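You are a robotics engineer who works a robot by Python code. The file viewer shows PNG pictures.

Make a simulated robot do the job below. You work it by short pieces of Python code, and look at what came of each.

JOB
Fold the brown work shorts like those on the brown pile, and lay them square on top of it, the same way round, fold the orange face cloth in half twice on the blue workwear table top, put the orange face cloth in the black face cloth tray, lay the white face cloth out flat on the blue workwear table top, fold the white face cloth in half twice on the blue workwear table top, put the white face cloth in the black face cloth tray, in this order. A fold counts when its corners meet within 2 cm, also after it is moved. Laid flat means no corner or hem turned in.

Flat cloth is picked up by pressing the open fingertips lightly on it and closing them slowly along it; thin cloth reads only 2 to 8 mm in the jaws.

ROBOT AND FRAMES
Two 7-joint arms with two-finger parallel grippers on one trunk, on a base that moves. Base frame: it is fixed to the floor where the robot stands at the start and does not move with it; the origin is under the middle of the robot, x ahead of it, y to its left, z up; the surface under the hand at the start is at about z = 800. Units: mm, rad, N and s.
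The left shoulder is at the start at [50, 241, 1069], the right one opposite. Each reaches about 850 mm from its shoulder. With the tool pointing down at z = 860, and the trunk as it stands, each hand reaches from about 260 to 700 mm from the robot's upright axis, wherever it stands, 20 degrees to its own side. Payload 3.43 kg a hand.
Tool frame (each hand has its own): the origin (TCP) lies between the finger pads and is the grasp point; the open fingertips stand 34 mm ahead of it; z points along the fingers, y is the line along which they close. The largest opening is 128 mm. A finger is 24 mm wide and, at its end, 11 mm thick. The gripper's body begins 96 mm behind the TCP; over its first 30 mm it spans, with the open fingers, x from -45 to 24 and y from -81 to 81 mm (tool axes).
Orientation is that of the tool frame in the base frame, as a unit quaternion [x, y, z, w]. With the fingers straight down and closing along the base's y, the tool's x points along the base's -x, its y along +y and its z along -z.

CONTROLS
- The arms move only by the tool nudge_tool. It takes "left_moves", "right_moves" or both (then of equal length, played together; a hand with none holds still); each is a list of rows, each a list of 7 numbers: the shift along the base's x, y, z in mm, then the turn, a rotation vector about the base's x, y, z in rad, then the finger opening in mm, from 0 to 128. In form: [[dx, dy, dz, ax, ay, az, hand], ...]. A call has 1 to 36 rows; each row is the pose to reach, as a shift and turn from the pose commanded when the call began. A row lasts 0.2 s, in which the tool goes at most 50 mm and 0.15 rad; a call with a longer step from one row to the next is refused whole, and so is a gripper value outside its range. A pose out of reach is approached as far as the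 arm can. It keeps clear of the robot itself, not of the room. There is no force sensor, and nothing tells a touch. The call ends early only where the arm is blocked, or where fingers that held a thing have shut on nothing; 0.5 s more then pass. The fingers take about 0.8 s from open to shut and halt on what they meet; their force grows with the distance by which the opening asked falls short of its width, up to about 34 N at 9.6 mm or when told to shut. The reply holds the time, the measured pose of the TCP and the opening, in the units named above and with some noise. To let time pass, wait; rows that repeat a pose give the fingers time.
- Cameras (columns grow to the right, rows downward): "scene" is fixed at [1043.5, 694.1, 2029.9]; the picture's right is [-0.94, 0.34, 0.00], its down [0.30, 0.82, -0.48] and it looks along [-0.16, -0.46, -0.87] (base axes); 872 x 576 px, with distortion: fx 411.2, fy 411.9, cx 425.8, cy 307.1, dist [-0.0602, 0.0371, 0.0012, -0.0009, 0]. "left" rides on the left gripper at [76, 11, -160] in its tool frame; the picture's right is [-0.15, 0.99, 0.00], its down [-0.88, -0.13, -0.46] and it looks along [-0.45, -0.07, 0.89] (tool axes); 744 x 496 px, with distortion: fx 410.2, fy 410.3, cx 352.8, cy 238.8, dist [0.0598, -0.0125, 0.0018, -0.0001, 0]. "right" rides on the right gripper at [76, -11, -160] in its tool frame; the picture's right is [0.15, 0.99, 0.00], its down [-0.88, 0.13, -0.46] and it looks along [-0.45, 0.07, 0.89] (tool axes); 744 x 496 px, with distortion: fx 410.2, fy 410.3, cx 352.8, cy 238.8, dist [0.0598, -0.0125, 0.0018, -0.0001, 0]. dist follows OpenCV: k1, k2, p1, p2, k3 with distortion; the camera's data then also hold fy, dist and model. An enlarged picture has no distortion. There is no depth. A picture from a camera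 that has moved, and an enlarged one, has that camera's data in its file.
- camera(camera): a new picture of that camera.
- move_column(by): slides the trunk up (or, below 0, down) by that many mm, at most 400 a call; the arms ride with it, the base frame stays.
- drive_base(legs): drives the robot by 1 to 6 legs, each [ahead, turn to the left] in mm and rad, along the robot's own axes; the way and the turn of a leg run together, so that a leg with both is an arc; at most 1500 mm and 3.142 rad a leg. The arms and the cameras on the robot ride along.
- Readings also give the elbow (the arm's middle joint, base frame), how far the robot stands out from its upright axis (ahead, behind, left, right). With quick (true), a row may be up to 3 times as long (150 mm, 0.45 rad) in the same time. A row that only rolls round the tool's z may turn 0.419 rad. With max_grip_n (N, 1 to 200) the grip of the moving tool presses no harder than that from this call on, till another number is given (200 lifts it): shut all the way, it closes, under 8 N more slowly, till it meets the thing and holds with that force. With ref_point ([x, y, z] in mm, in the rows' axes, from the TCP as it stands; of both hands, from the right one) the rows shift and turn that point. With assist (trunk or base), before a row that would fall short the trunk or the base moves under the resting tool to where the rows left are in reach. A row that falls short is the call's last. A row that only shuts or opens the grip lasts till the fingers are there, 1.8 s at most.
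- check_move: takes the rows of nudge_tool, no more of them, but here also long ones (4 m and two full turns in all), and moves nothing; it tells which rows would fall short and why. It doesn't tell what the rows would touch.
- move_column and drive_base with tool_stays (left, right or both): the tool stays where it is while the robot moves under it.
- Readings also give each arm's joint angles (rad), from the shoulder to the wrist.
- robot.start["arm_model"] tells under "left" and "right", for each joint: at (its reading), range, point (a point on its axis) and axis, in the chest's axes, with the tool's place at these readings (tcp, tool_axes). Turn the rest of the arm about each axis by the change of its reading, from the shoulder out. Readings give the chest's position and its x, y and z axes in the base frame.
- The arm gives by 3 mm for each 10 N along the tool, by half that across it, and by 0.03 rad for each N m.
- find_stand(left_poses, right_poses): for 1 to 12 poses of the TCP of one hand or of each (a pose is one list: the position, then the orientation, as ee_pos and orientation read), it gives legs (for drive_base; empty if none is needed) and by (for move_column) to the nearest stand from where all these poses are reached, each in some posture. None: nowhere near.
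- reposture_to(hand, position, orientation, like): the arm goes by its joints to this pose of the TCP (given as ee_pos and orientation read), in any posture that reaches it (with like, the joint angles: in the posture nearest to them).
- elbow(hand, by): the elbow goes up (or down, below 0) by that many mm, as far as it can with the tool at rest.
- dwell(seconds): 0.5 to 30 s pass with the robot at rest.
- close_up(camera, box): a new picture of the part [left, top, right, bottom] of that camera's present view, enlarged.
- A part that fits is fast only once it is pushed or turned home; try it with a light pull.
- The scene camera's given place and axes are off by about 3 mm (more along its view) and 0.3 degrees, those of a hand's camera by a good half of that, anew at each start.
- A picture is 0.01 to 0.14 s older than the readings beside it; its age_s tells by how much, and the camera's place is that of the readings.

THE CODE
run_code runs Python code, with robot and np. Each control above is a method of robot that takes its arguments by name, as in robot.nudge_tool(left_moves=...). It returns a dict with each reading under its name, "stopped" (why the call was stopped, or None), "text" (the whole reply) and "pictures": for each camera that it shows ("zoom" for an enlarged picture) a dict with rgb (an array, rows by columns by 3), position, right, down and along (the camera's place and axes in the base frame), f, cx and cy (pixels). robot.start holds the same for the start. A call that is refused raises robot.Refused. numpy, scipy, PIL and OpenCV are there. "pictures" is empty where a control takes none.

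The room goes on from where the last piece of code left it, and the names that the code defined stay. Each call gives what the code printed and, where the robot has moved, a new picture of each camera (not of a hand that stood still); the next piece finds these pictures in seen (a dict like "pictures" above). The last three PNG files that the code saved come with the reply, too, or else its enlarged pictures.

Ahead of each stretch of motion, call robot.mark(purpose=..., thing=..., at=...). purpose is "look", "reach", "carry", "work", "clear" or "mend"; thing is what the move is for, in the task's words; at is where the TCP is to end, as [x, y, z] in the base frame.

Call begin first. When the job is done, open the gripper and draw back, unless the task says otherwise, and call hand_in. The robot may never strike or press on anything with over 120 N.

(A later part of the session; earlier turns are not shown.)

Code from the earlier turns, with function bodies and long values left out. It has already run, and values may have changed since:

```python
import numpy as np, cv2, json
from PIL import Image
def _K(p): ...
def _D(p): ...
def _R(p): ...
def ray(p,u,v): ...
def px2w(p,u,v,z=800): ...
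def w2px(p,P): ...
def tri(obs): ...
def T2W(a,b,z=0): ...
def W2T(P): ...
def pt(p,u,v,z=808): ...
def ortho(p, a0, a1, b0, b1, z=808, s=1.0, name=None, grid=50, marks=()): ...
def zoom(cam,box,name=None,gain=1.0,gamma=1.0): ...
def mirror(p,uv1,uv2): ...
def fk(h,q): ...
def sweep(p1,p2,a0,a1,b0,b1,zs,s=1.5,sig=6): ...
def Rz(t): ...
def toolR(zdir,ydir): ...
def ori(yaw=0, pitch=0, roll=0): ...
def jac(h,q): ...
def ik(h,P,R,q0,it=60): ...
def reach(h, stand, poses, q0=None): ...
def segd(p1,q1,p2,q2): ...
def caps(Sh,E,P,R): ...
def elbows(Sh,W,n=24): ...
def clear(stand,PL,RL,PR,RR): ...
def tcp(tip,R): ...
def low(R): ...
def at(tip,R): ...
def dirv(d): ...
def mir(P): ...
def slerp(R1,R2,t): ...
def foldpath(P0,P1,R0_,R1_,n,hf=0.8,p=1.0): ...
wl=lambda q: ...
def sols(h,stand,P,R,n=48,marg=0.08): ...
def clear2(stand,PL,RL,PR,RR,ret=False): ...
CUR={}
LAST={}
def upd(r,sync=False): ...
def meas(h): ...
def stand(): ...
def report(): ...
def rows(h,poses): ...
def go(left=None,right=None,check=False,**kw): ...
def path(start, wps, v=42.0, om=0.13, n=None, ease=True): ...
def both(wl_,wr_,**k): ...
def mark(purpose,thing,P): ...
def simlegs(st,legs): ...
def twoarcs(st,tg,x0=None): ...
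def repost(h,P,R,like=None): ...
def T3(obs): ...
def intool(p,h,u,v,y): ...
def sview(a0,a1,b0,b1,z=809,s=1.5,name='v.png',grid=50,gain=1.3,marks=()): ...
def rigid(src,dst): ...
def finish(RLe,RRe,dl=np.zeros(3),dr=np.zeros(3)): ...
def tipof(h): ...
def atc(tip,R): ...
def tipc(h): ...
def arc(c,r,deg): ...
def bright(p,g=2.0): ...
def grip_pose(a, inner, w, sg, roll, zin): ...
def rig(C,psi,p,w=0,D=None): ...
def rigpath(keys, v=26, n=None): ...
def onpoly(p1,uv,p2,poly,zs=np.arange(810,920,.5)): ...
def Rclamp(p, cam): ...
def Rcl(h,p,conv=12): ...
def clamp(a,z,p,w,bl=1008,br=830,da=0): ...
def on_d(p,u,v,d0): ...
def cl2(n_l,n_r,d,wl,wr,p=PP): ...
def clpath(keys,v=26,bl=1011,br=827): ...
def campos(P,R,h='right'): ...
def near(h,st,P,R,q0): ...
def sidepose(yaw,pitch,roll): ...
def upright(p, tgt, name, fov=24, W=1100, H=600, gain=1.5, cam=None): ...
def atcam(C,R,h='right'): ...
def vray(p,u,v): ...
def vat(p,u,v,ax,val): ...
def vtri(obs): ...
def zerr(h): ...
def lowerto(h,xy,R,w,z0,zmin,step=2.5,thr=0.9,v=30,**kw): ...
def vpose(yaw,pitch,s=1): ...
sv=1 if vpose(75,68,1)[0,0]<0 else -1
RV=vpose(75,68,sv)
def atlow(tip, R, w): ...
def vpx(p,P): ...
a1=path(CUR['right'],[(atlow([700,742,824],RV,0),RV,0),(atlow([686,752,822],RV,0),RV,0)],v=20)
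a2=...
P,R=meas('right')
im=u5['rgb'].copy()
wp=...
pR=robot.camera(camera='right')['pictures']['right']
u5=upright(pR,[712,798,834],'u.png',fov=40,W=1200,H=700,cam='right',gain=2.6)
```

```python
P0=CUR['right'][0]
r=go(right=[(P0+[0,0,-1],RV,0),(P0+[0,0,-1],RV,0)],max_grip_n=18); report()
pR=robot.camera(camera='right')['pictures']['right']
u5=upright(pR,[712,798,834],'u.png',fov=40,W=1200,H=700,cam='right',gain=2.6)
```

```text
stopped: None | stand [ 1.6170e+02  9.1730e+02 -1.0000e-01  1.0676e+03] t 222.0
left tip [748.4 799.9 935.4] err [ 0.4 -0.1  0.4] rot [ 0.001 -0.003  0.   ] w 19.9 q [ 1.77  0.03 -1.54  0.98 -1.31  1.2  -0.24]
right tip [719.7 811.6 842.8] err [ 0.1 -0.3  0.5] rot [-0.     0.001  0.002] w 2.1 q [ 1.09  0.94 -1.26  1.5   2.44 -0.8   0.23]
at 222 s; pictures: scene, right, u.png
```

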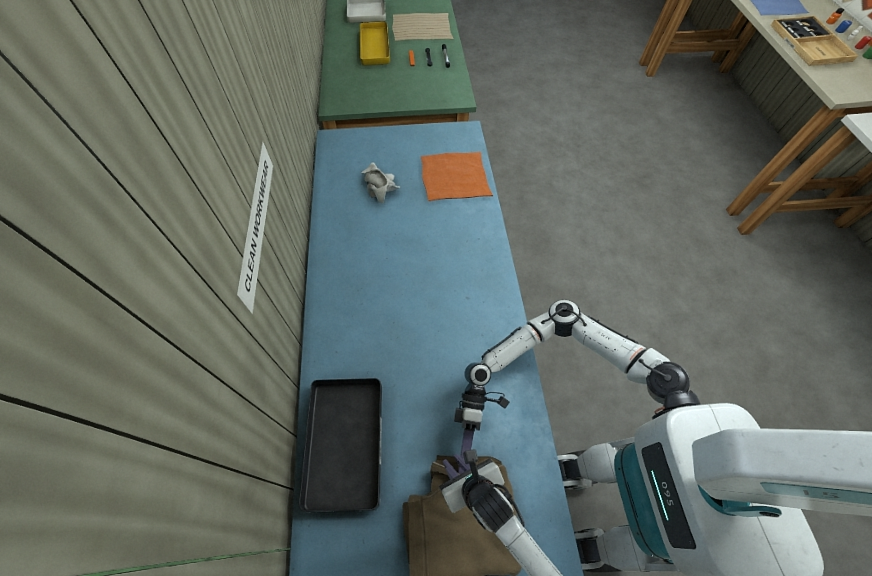

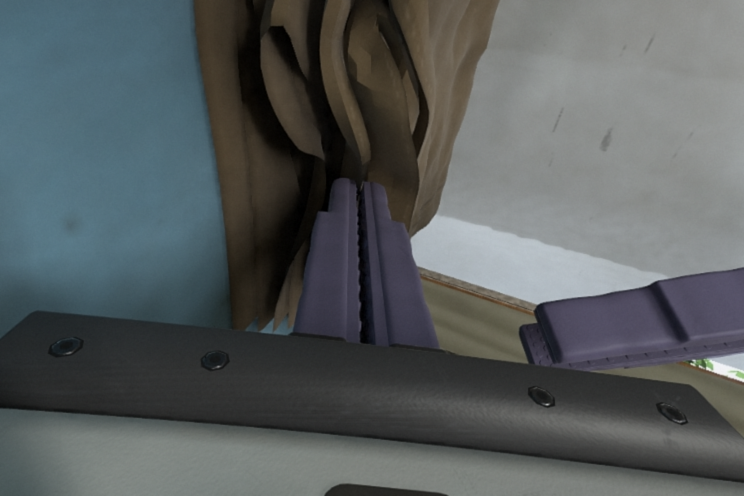

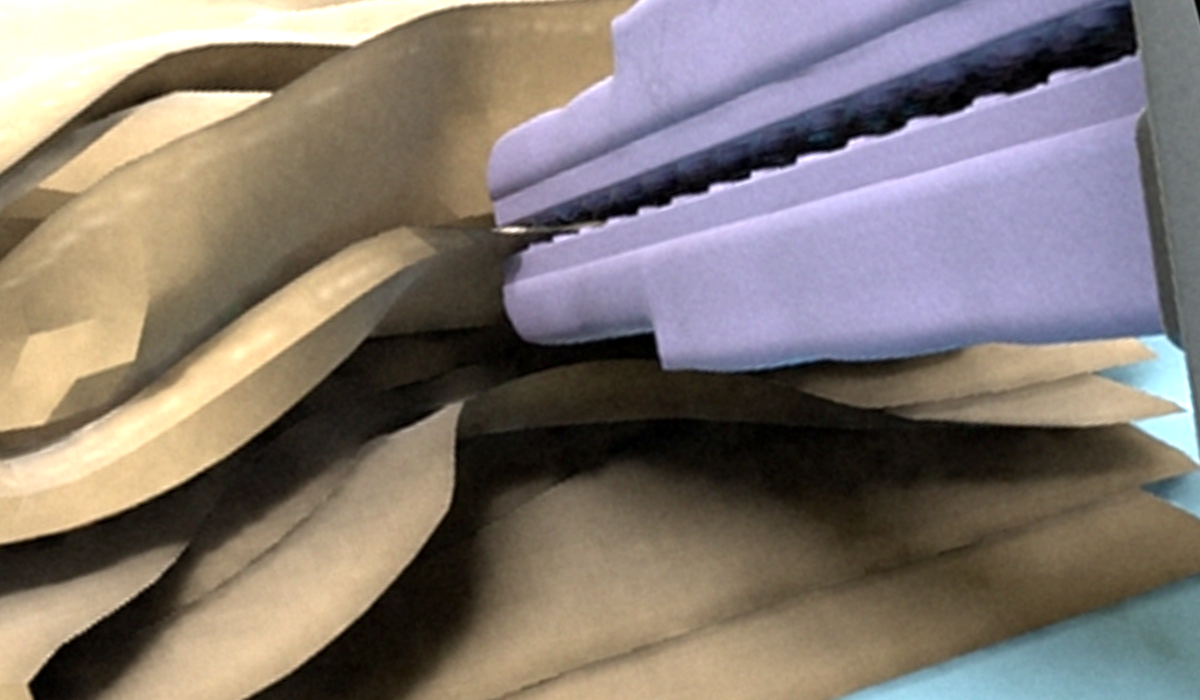

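```python
wp=[(atc(p,RV),RV,0) for p in ([712,807,837],[703,794,834],[699,772,833])]
pr_=path(CUR['right'],wp,v=9); print(len(pr_))
mark('mend','brown work shorts',pr_[-1][0]); go(right=pr_); report()
pR=robot.camera(camera='right')['pictures']['right']
u5=upright(pR,[705,780,834],'u.png',fov=50,W=1200,H=700,cam='right',gain=2.4)
zl=zoom('left',[260,130,620,370],'zl.png',gain=1.8)
```

```text
7
stopped: None | stand [ 1.6170e+02  9.1730e+02 -1.0000e-01  1.0676e+03] t 224.3
left tip [748.5 800.1 935.3] err [0.5 0.1 0.3] rot [ 0.001 -0.003  0.   ] w 19.9 q [ 1.77  0.03 -1.54  0.98 -1.31  1.2  -0.24]
right tip [698.9 773.3 833.2] err [-0.1  1.3  0.2] rot [-0.     0.001  0.002] w 2.3 q [ 1.01  1.04 -1.21  1.54  2.48 -0.85  0.15]
at 225 s; pictures: scene, right, u.png, zl.png
```

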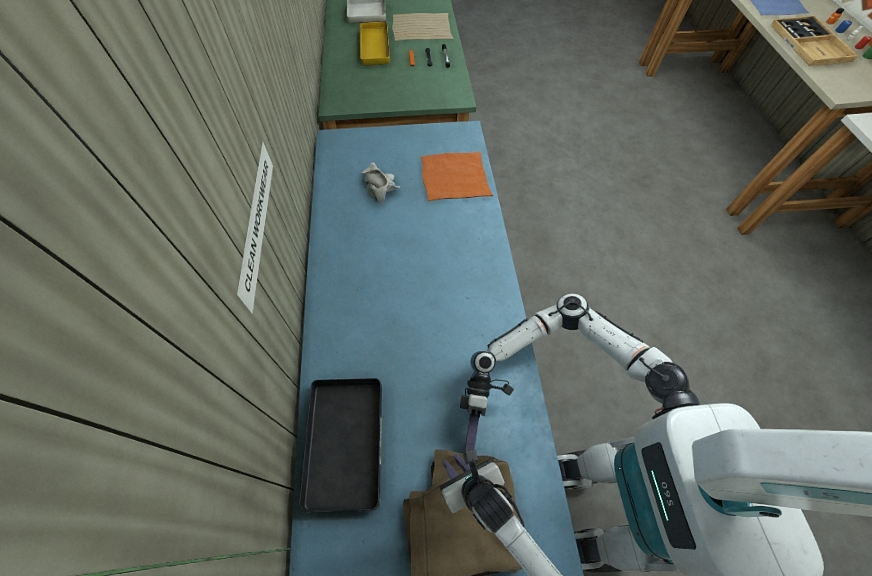

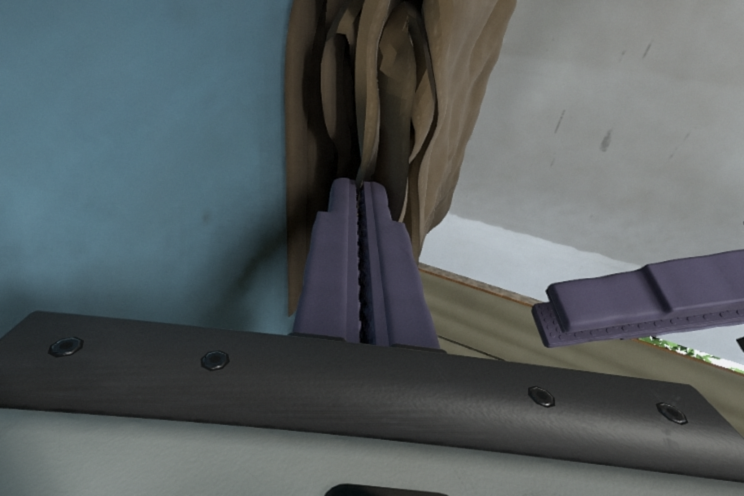

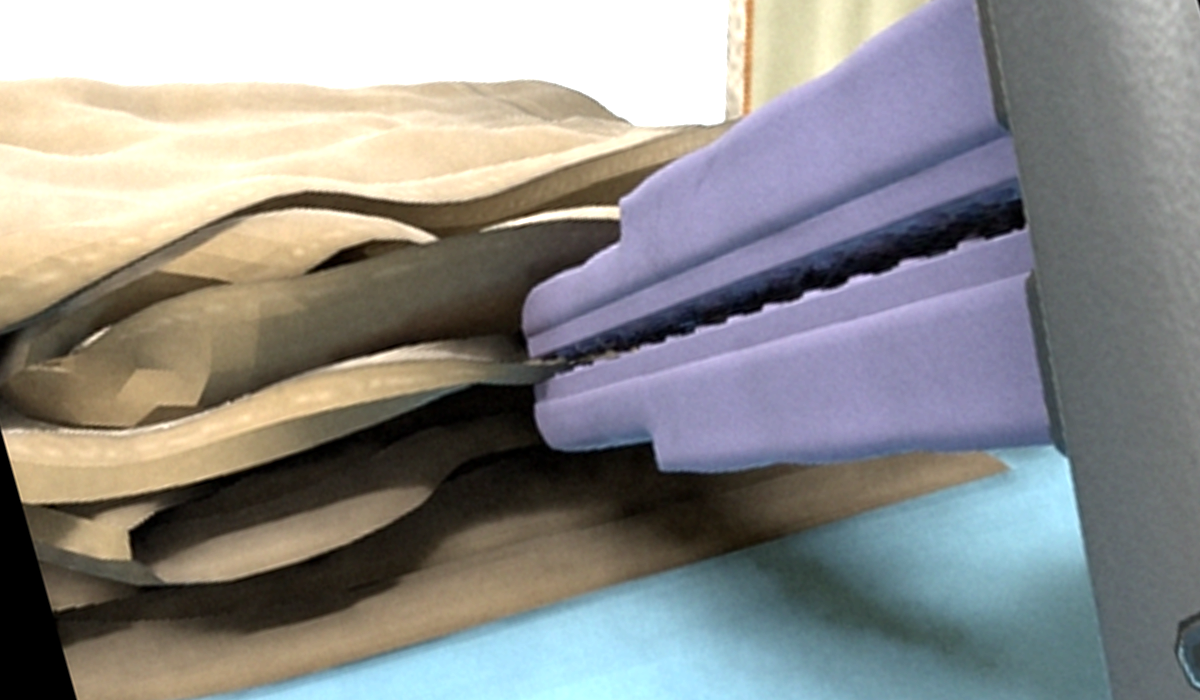

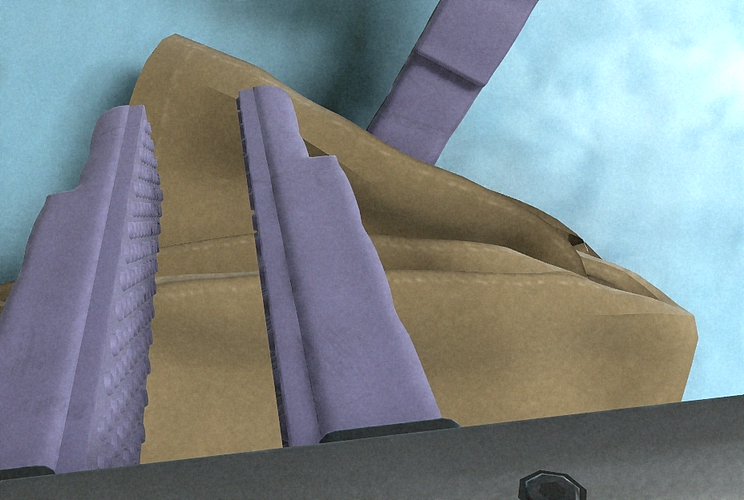

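```python
pL=robot.camera(camera='left')['pictures']['left']
ortho(pL,560,900,700,860,z=846,s=3,name='v1.png',grid=25)
z=sview(540,940,700,1040,z=850,s=2.4,name='v.png')
```

```text
at 225 s; pictures: v1.png, v.png
```

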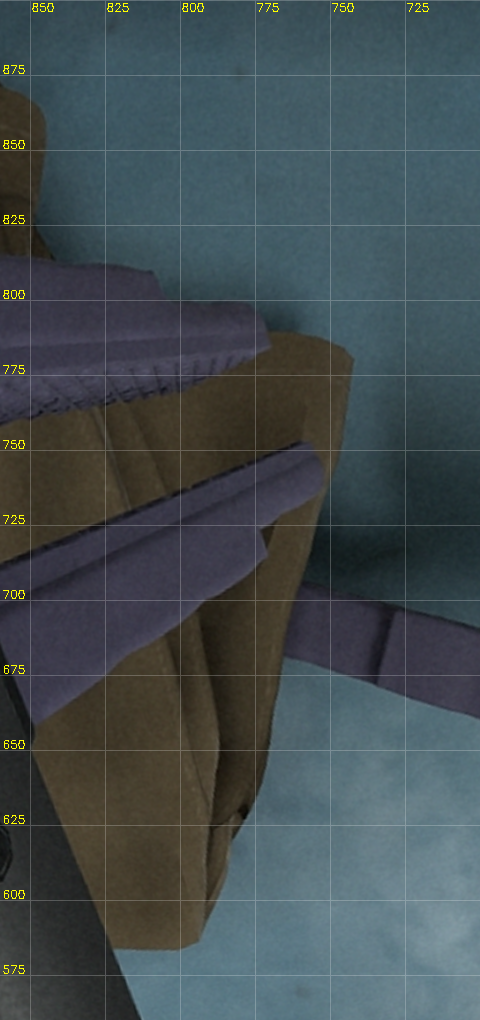

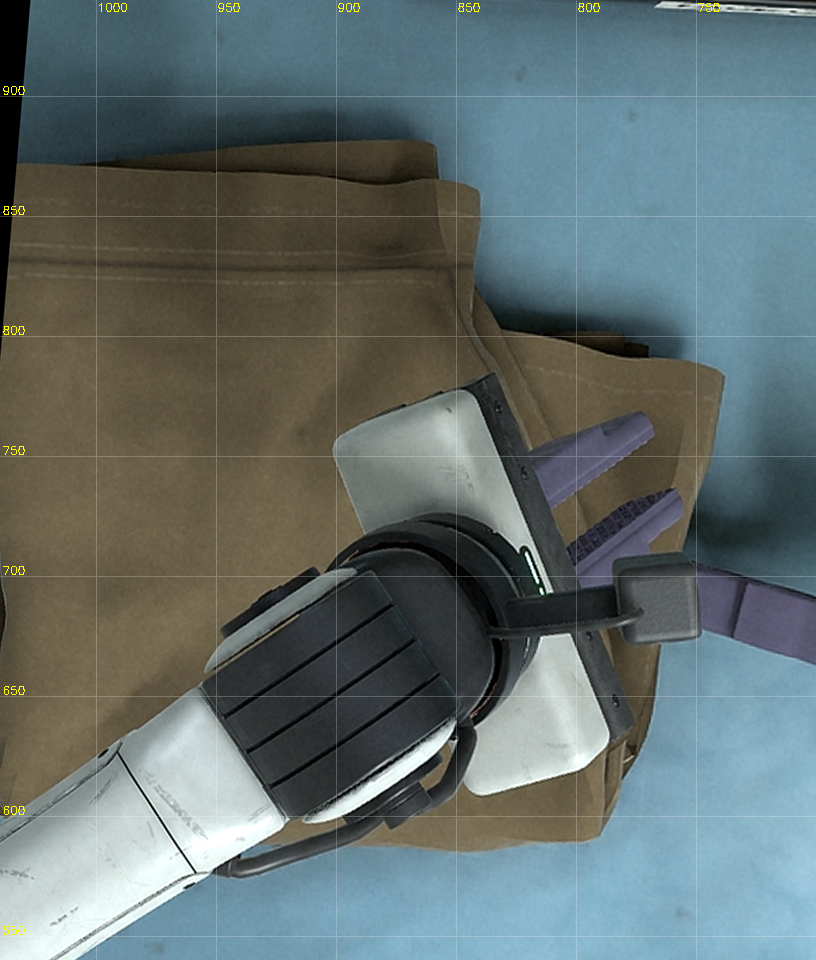

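```python
wp=[(atc([700,767,833],RV),RV,0),(atc([700,767,833.5],RV),RV,10),(atc([700,758,836],RV),RV,12),(atc([704,742,838],RV),RV,12)]
R5=ori(75,68)@Rz(np.radians(sv*55))
wp2=path(wp[-1],[(atc([735,712,850],R5),R5,12)],v=25)
print(len(wp2),campos(*wp2[-1][:2]).round())
mark('mend','brown work shorts',wp2[-1][0]); go(right=wp+wp2); report()
pR=robot.camera(camera='right')['pictures']['right']
u5=upright(pR,[730,780,832],'u.png',fov=44,W=1300,H=600,cam='right',gain=2.4)
```

```text
6 [629. 534. 874.]
stopped: None | stand [ 1.6170e+02  9.1730e+02 -1.0000e-01  1.0684e+03] t 227.5
left tip [748.4 800.  935.4] err [0.4 0.  0.4] rot [ 0.001 -0.003  0.   ] w 19.9 q [ 1.77  0.03 -1.54  0.98 -1.31  1.2  -0.24]
right tip [725.  712.2 843.5] err [ 0.2  0.1 -0.1] rot [ 0.002 -0.001 -0.003] w 10.3 q [ 1.    0.98 -1.06  1.26  2.45 -1.11 -0.49]
at 227 s; pictures: scene, right, u.png
```

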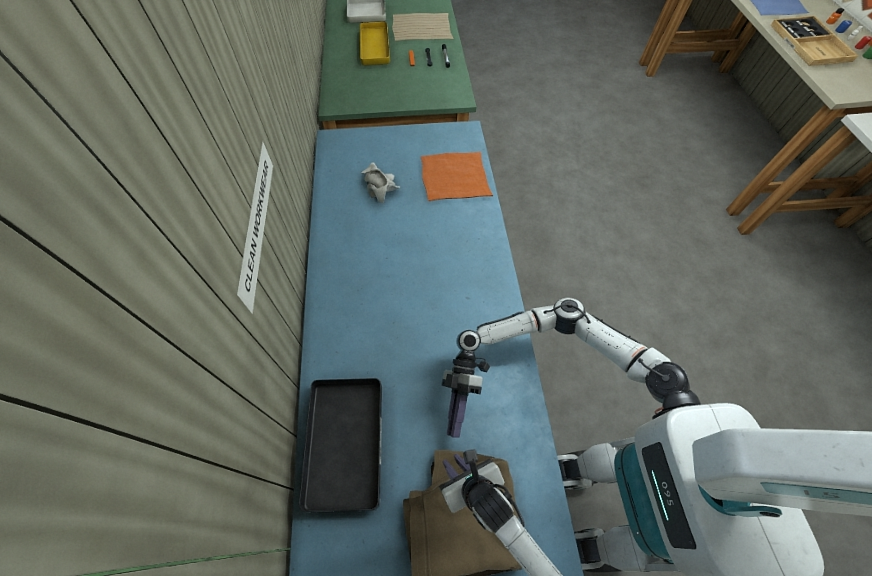

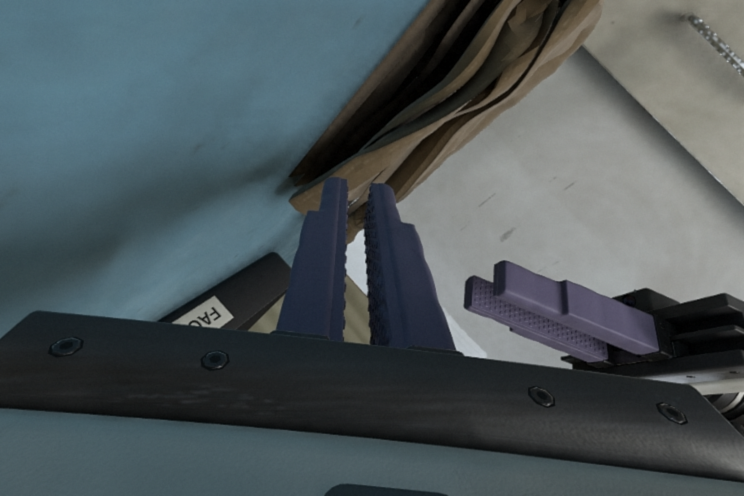

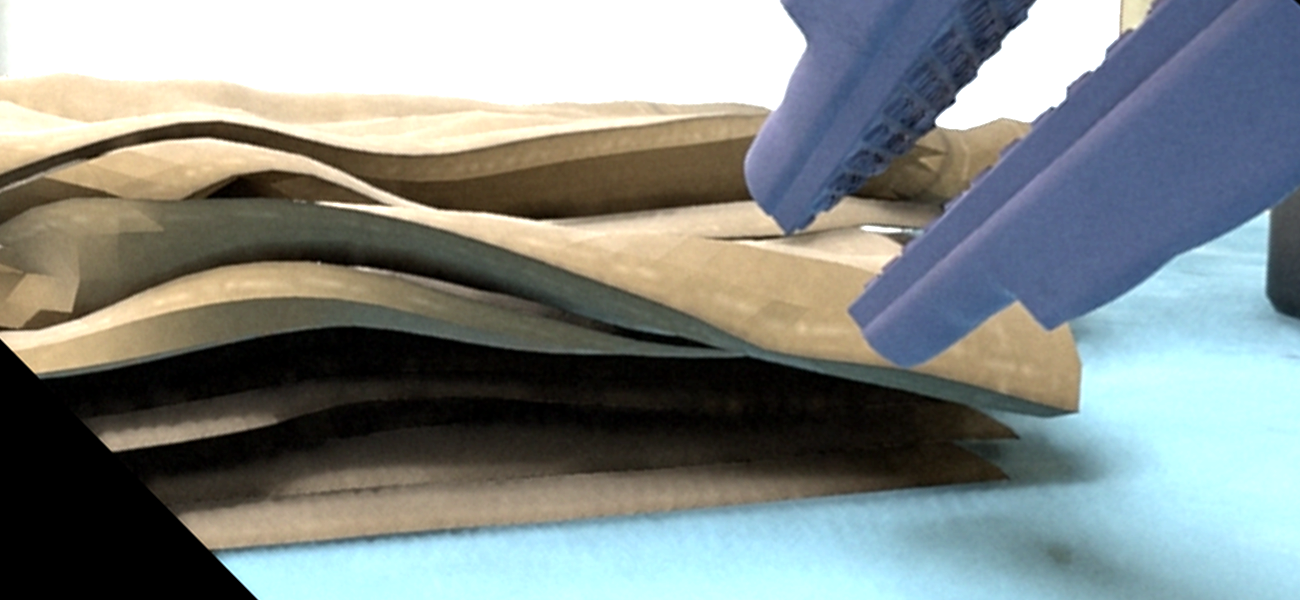

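```python
pL=robot.camera(camera='left')['pictures']['left']
ortho(pL,560,900,700,860,z=835,s=3,name='v1.png',grid=25)
z=sview(540,940,700,1080,z=850,s=2.4,name='v.png')
im=u5['rgb'].copy()
for a in range(660,790,20):
    for (b,c) in ((768-(a-660)*.22,(255,0,0)),(770,(0,255,0))):
        for z in (810,820,830,840,850):
            x,y=vpx(u5,[a,b,z]); cv2.circle(im,(x,y),2,c,-1)
        cv2.putText(im,str(a),(x-12,y-6),0,.4,c,1)
Image.fromarray(im).save('u.png')
```

```text
at 227 s; pictures: v1.png, v.png, u.png
```

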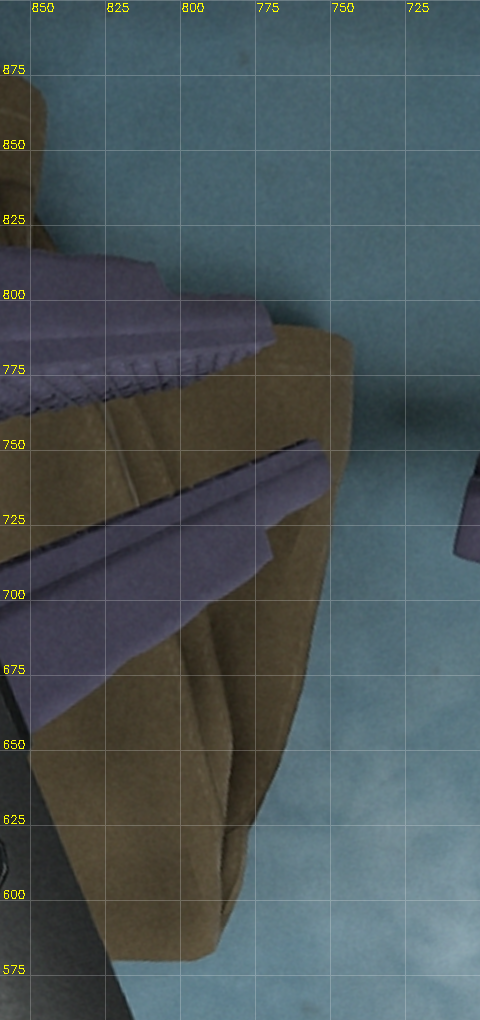

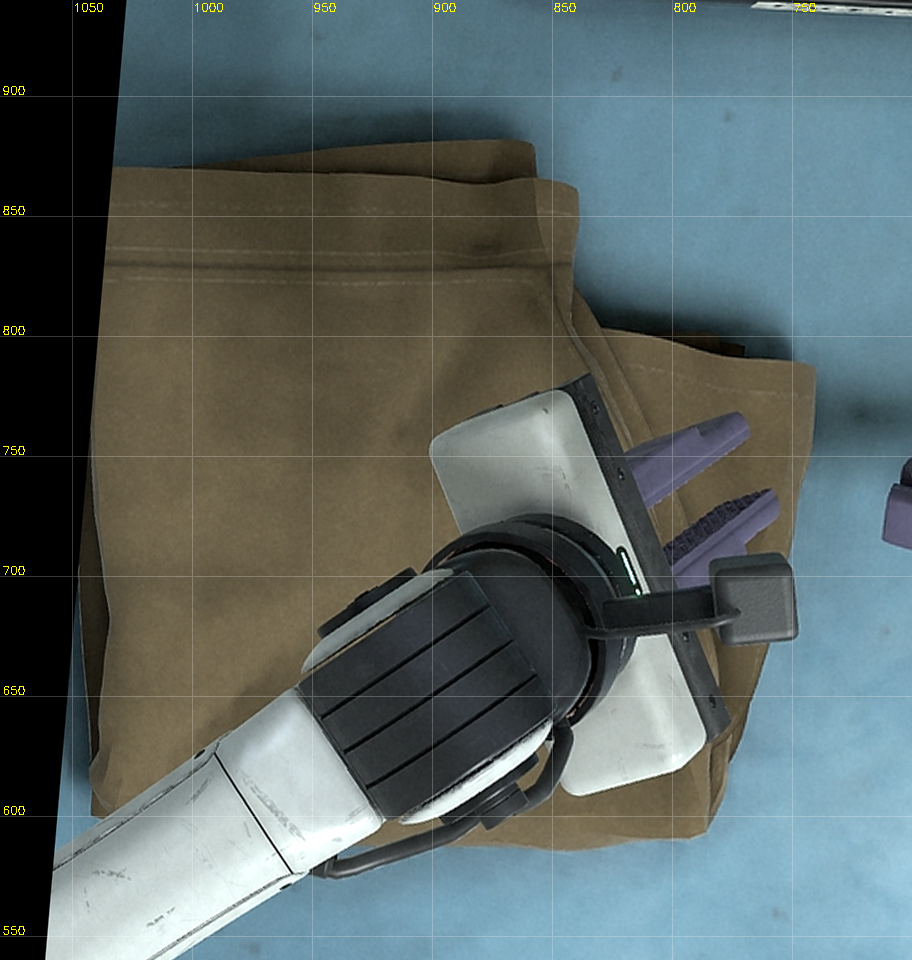

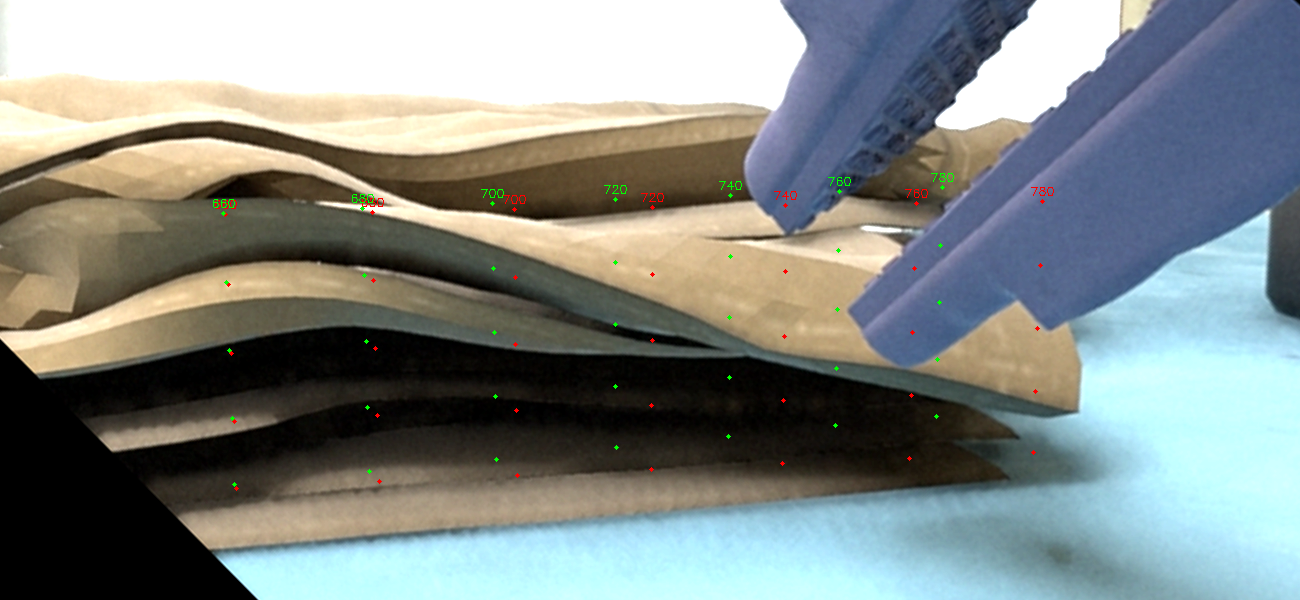

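```python
st=stand()
for rl in (105,-105): print(rl,sidepose(-66,76,rl)[:,0].round(2))
sl=1 if sidepose(-66,76,105)[0,0]>0 else -1
RA=sidepose(-62,76,sl*112); PA=atc([790,1105,868],RA)
R1=sidepose(-66,50,sl*35)
pl_=path(CUR['left'],[(atc([775,1010,935],R1),R1,20),(PA,RA,20)],om=.14)
print(len(pl_))
for P,R,w in pl_[1::2]+[pl_[-1]]: print((P+34*R[:,2]).round(),round(min((P+R@[x,y,zz])[2] for x in (-45,24) for y in (-81,81) for zz in (-96,-126))),campos(P,R,'left').round())
t=robot.check_move(left_moves=rows('left',pl_))['text']; print(t)
if 'every row' in t:
    mark('look','brown work shorts',PA); go(left=pl_); report()
    pL=robot.camera(camera='left')['pictures']['left']
    ims=[upright(pL,[770,1020,835],None,fov=44,W=1300,H=420,cam='left',gain=1.0) for _ in range(3)]
    m=np.mean([i['rgb'].astype(float) for i in ims],0); uE=ims[0]
    im=np.clip(255*(cv2.GaussianBlur(m,(0,0),1.0)/80.)**.6,0,255).astype(np.uint8)
    Image.fromarray(np.vstack([np.clip(m*1.6,0,255).astype(np.uint8),im])).save('u.png')
```

```text
105 [-0.91 -0.34 -0.25]
-105 [ 0.86  0.45 -0.25]
19
[758. 857. 941.] 1014 [ 743.  902. 1144.]
[765. 930. 939.] 993 [ 755. 1000. 1136.]
[772. 991. 937.] 967 [ 763. 1088. 1121.]
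[ 776. 1025.  932.] 941 [ 773. 1149. 1100.]
[ 779. 1052.  924.] 916 [ 785. 1201. 1070.]
[ 782. 1074.  914.] 893 [ 791. 1245. 1032.]
[ 785. 1090.  901.] 873 [ 789. 1278.  991.]
[ 787. 1100.  888.] 849 [ 782. 1299.  950.]
[ 789. 1104.  874.] 827 [ 771. 1309.  913.]
[ 790. 1105.  868.] 818 [ 765. 1310.  897.]
every row is in reach
stopped: None | stand [ 1.6170e+02  9.1730e+02 -1.0000e-01  1.0677e+03] t 231.7
left tip [ 799.7 1111.2  864.1] err [ 0.4 -0.   0.5] rot [0.001 0.004 0.002] w 19.9 q [ 1.09  0.99 -1.27  1.32 -0.41  0.76  0.41]
right tip [725.  712.3 843.4] err [ 0.2  0.2 -0.2] rot [ 0.002  0.    -0.002] w 10.3 q [ 1.    0.98 -1.06  1.26  2.45 -1.11 -0.49]
at 232 s; pictures: scene, left, u.png
```

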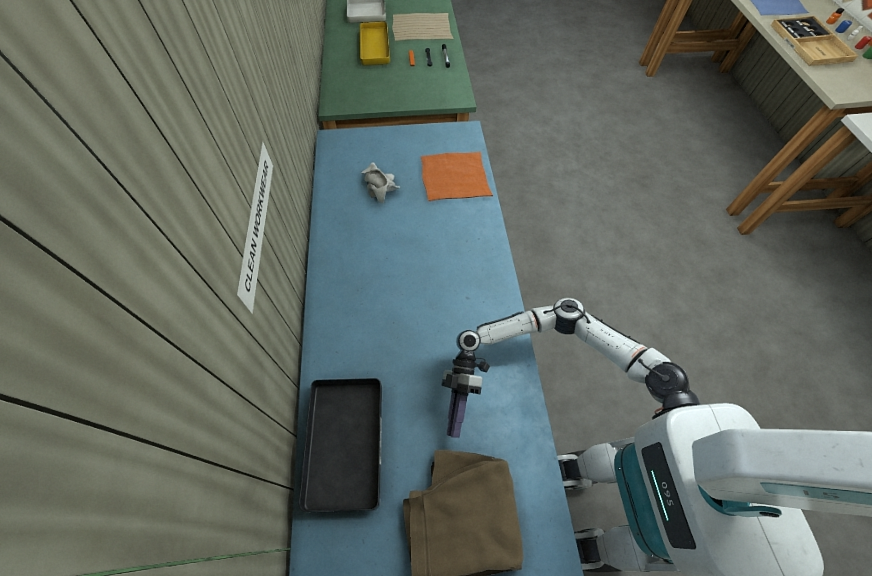

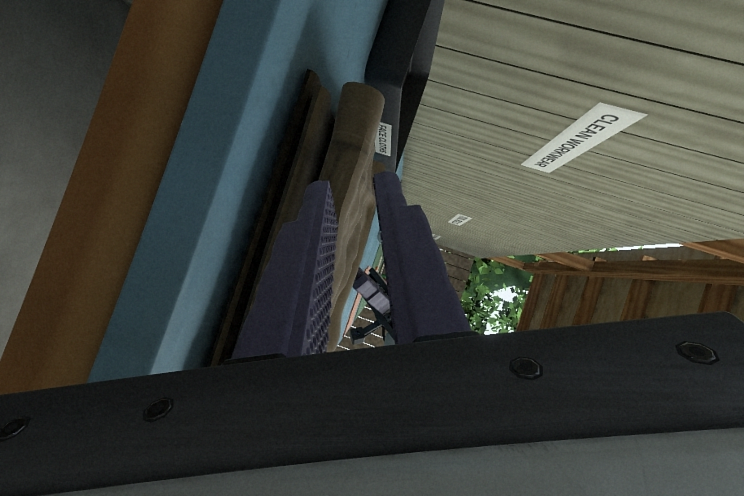

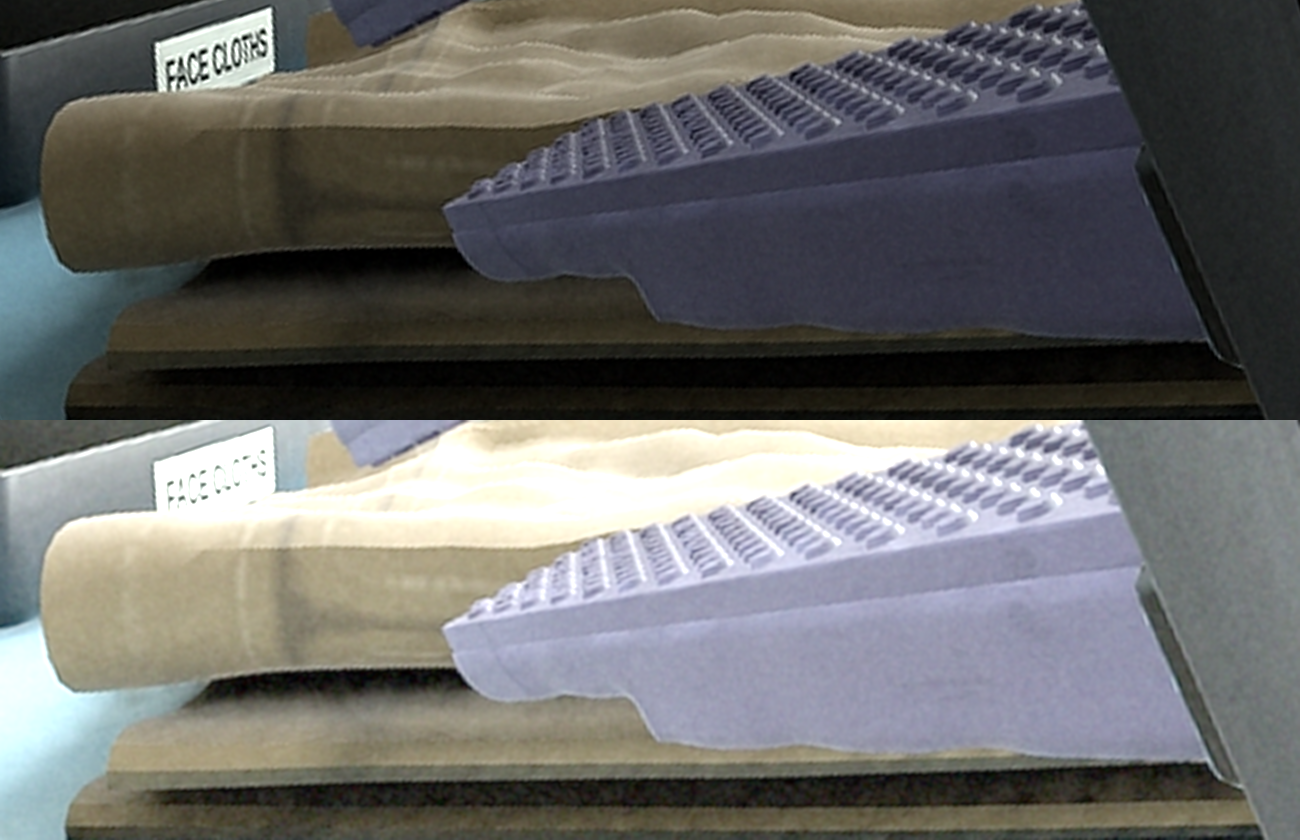

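```python
RA=sidepose(-62,77,sl*155); PA=atc([800,1100,852],RA)
pl_=path(CUR['left'],[(PA,RA,20)],om=.14); print(len(pl_),campos(PA,RA,'left').round())
t=robot.check_move(left_moves=rows('left',pl_))['text']; print(t)
def enh(p,tgt,cam,name='u.png',fov=44,H=420,n=3,g=1.6,lv=70.):
    ims=[upright(p,tgt,None,fov=fov,W=1300,H=H,cam=cam,gain=1.0) for _ in range(n)]
    m=np.mean([i['rgb'].astype(float) for i in ims],0)
    im=np.clip(255*(cv2.GaussianBlur(m,(0,0),1.0)/lv)**.6,0,255).astype(np.uint8)
    Image.fromarray(np.vstack([np.clip(m*g,0,255).astype(np.uint8),im])).save(name); return ims[0]
if 'every row' in t:
    mark('look','brown work shorts',PA); go(left=pl_); report()
    pL=robot.camera(camera='left')['pictures']['left']
    uE=enh(pL,[755,1020,835],'left',fov=52,lv=55.)
```

```text
7 [ 742. 1299.  833.]
every row is in reach
stopped: None | stand [ 1.6170e+02  9.1730e+02 -1.0000e-01  1.0676e+03] t 233.6
left tip [ 803.8 1104.8  841.5] err [0.5 0.3 0.1] rot [-0.002  0.003  0.   ] w 19.9 q [ 1.14  0.94 -1.39  1.23 -0.26  0.77  1.02]
right tip [725.  712.4 843.4] err [ 0.1  0.3 -0.2] rot [ 0.002  0.    -0.002] w 10.3 q [ 1.    0.98 -1.06  1.26  2.45 -1.11 -0.49]
at 234 s; pictures: scene, left, u.png
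```

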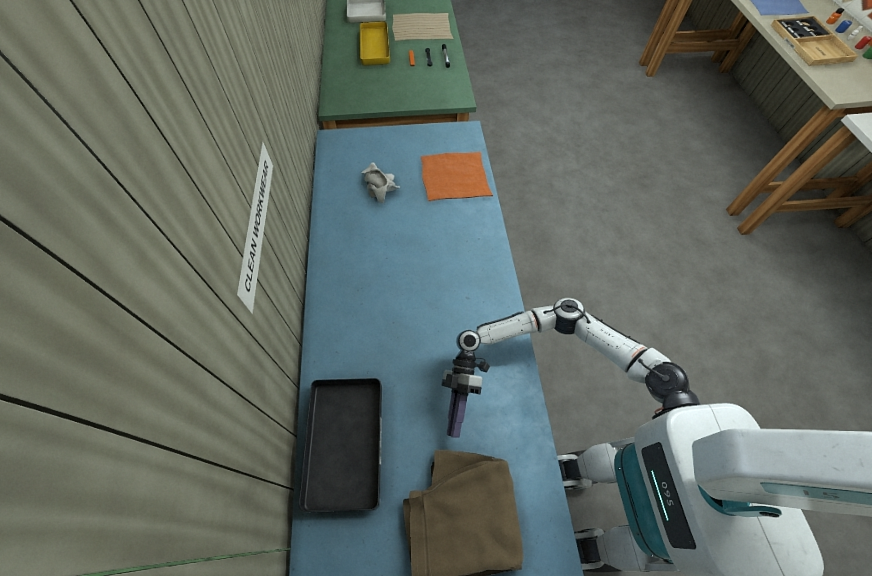

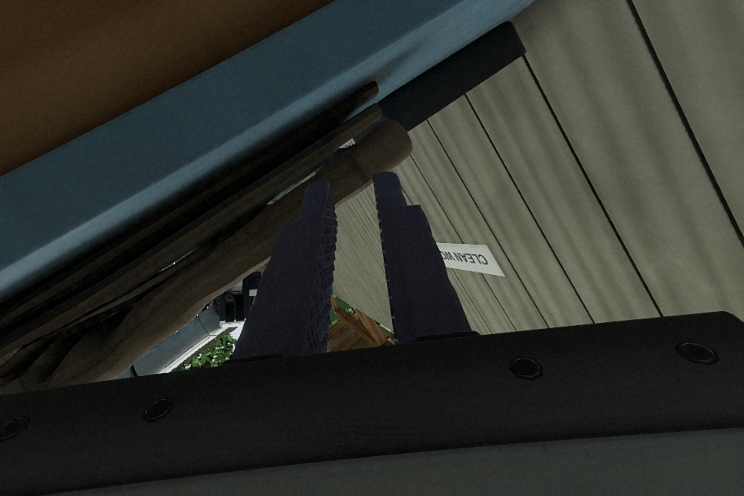

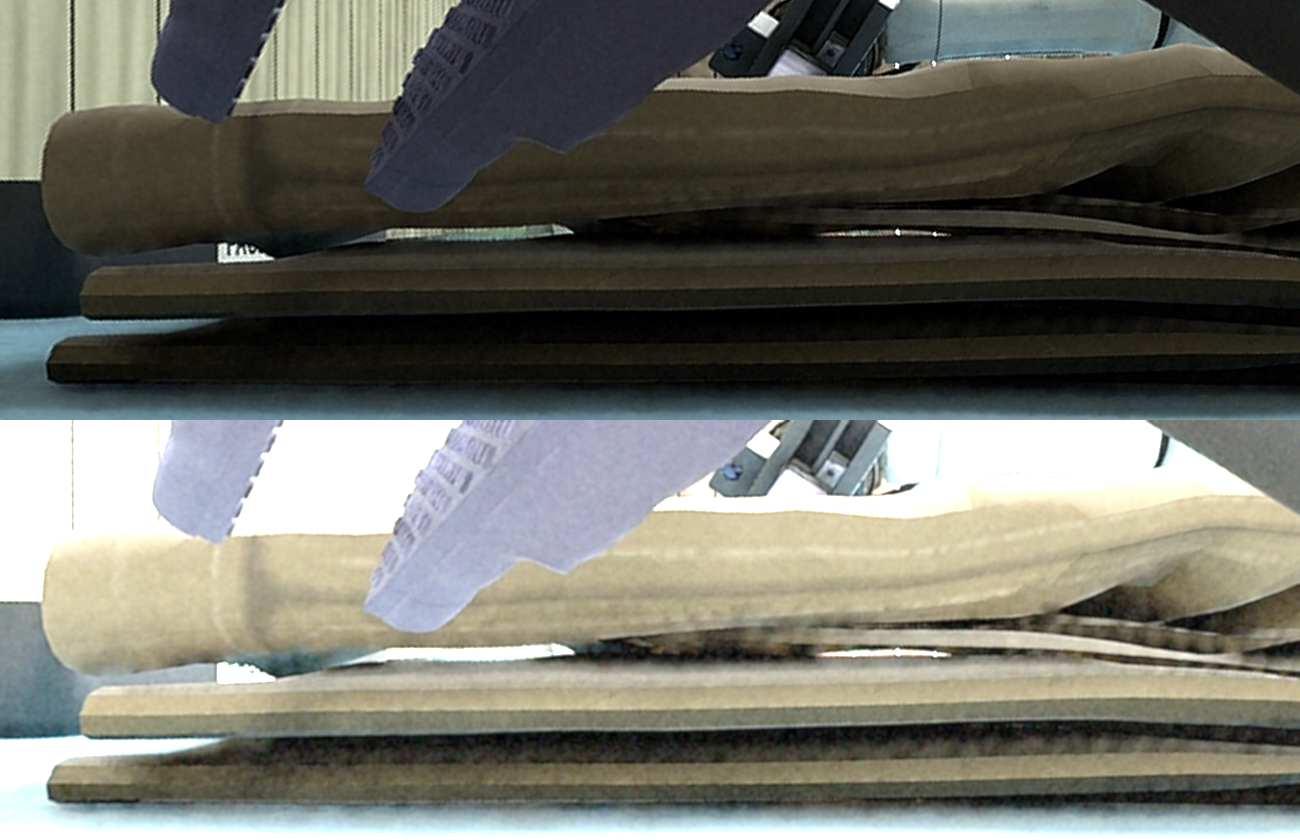

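```python
RV=vpose(75,63,sv); WV=30
wp=[(atlow(p,RV,WV),RV,WV) for p in ([728,732,815],[734,752,815],[737,757,826],[741,768,846],[746,782,864])]
a1=path(CUR['right'],wp[:1],v=25); a2=path(wp[0],wp[1:],v=12)
for P,R,w in a1+a2[:2]: print((P+34*R[:,2]).round(),round(min((P+R@[x,y,zz])[2] for x in (-45,24) for y in (-81,81) for zz in (-96,-126))))
t=robot.check_move(right_moves=rows('right',a1+a2))['text']; print(t,len(a1+a2))
if 'every row' in t:
    mark('mend','brown work shorts',a2[-1][0]); go(right=a1+a2); report()
    pR=robot.camera(camera='right')['pictures']['right']
    u6=upright(pR,[760,780,838],'u.png',fov=38,cam='right',gain=2.0)
    zs=sview(690,900,720,900,z=826,s=4.5,name='v.png',grid=25,gain=1.7)
```

```text
[735. 716. 848.] 823
[734. 722. 846.] 821
[733. 727. 844.] 821
[732. 733. 841.] 821
[732. 739. 839.] 822
[731. 743. 837.] 824
[733. 752. 837.] 824
[736. 761. 837.] 824
every row is in reach 14
stopped: None | stand [ 1.6170e+02  9.1730e+02 -1.0000e-01  1.0674e+03] t 236.7
left tip [ 803.8 1104.8  841.5] err [0.5 0.3 0.1] rot [-0.     0.001 -0.003] w 19.9 q [ 1.18  0.94 -1.44  1.23 -0.22  0.77  1.  ]
right tip [749.2 793.2 886.2] err [ 0.3  0.2 -0.1] rot [ 0.001 -0.001 -0.001] w 30.4 q [ 1.26  0.91 -1.29  1.4   2.35 -0.94  0.39]
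at 237 s; pictures: scene, right, u.png, v.png
```

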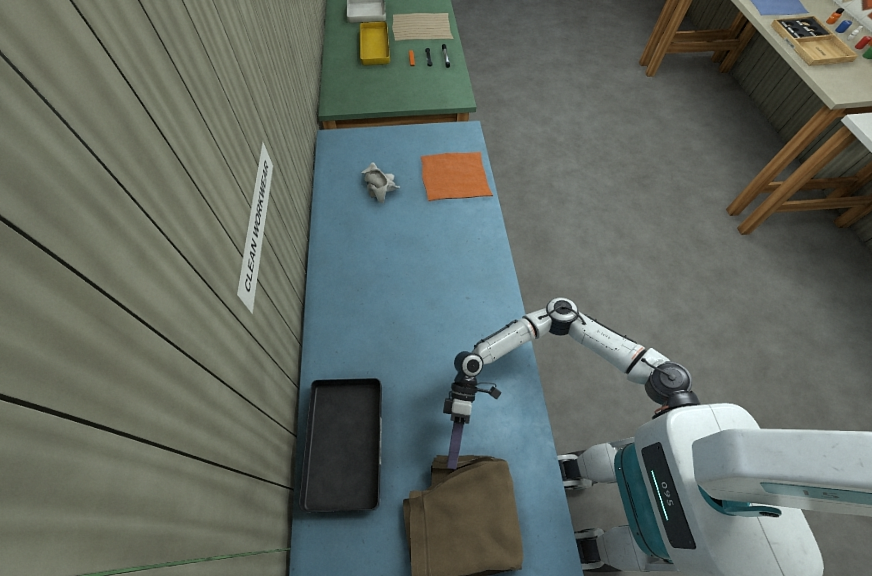

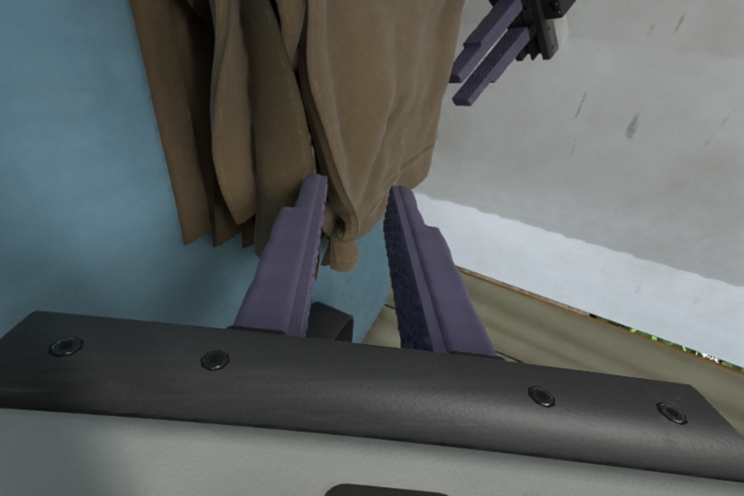

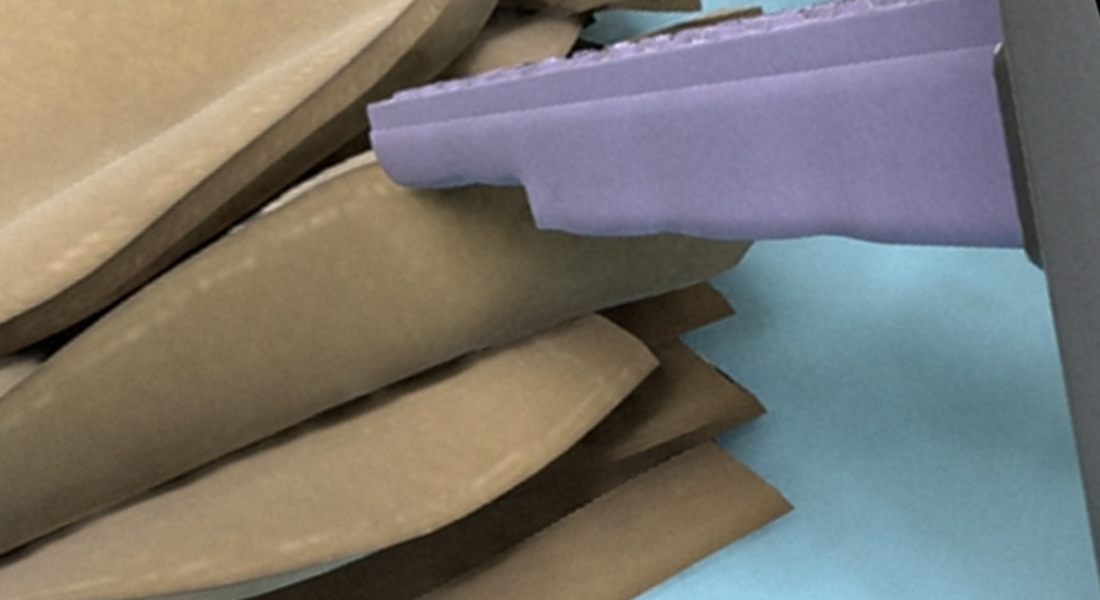

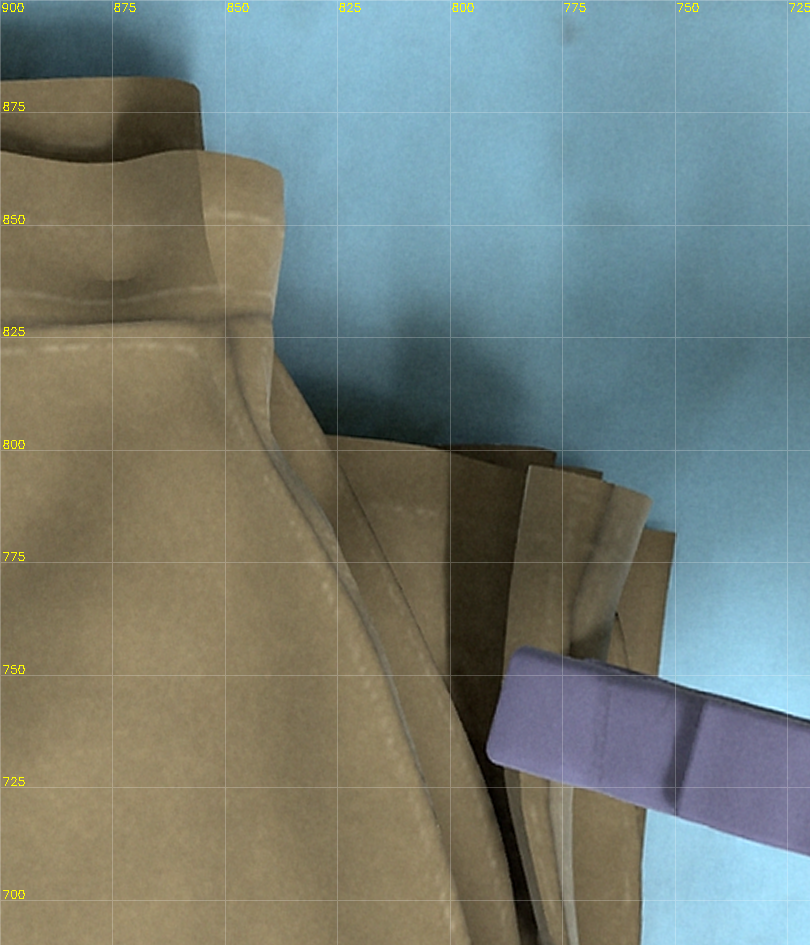

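```python
for z in (820,824,828,832): print(z,'corner',vat(u6,658,362,2,z),'hem',vat(u6,597,314,2,z),'seam',vat(u6,545,465,2,z),vat(u6,420,535,2,z))
print('pile top upper',vat(u6,735,314,2,819),'top lower?',vat(u6,766,412,2,812),vat(u6,766,412,2,804),'bot lower',vat(u6,793,509,2,802))
```

```text
820 corner [778.9 775.8 820. ] hem [781.4 791.7 820. ] seam [749.2 769.6 820. ] [727.  770.3 820. ]
824 corner [774.7 772.1 824. ] hem [777.2 787.5 824. ] seam [745.9 766.  824. ] [724.3 766.8 824. ]
828 corner [770.6 768.3 828. ] hem [772.9 783.3 828. ] seam [742.5 762.5 828. ] [721.6 763.2 828. ]
832 corner [766.4 764.6 832. ] hem [768.7 779.1 832. ] seam [739.2 758.9 832. ] [718.9 759.6 832. ]
pile top upper [798.7 777.3 819. ] top lower? [789.8 762.5 812. ] [798.2 768.9 804. ] bot lower [784.6 751.8 802. ]
at 237 s; pictures: none, as the robot has not moved
```

```python
def atin(tip,R,w):
    # TCP from the inner edge of the lower finger's true tip (30 mm ahead of the TCP)
    dn=R[:,1] if R[2,1]<0 else -R[:,1]
    return np.array(tip,float)-30.5*R[:,2]-dn*(w/2)
pr_=path(CUR['right'],[(atin([745,764,868],RV,16),RV,16),(atin([742,738,850],RV,0),RV,0),(atin([744,734,824],RV,0),RV,0)],v=18)
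print(len(pr_)); mark('mend','brown work shorts',pr_[-1][0]); go(right=pr_,max_grip_n=24); report()
pR=robot.camera(camera='right')['pictures']['right']
u7=upright(pR,[750,765,832],None,fov=34,cam='right',gain=2.0)
im=u7['rgb'].copy()
for a in range(700,790,20):
    for (b,c) in ((757-(a-700)*.15,(255,0,0)),(764,(0,255,0))):
        for z in (810,820,830,840,850):
            x,y=vpx(u7,[a,b,z]); cv2.circle(im,(x,y),2,c,-1)
        cv2.putText(im,str(a),(x-12,y-6),0,.4,c,1)
Image.fromarray(im).save('u.png')
zs=sview(690,900,720,900,z=835,s=4.5,name='v.png',grid=25,gain=1.7)
```

```text
6
stopped: None | stand [ 1.6170e+02  9.1730e+02 -1.0000e-01  1.0675e+03] t 238.6
left tip [ 803.7 1104.7  841.6] err [0.4 0.2 0.2] rot [-0.     0.001 -0.003] w 19.9 q [ 1.18  0.94 -1.44  1.23 -0.22  0.77  1.  ]
right tip [745.  736.6 821.9] err [ 0.2 -0.4 -0.5] rot [ 0.001  0.    -0.003] w 0.0 q [ 1.1   0.94 -1.22  1.26  2.41 -1.02  0.16]
at 239 s; pictures: scene, right, u.png, v.png
```

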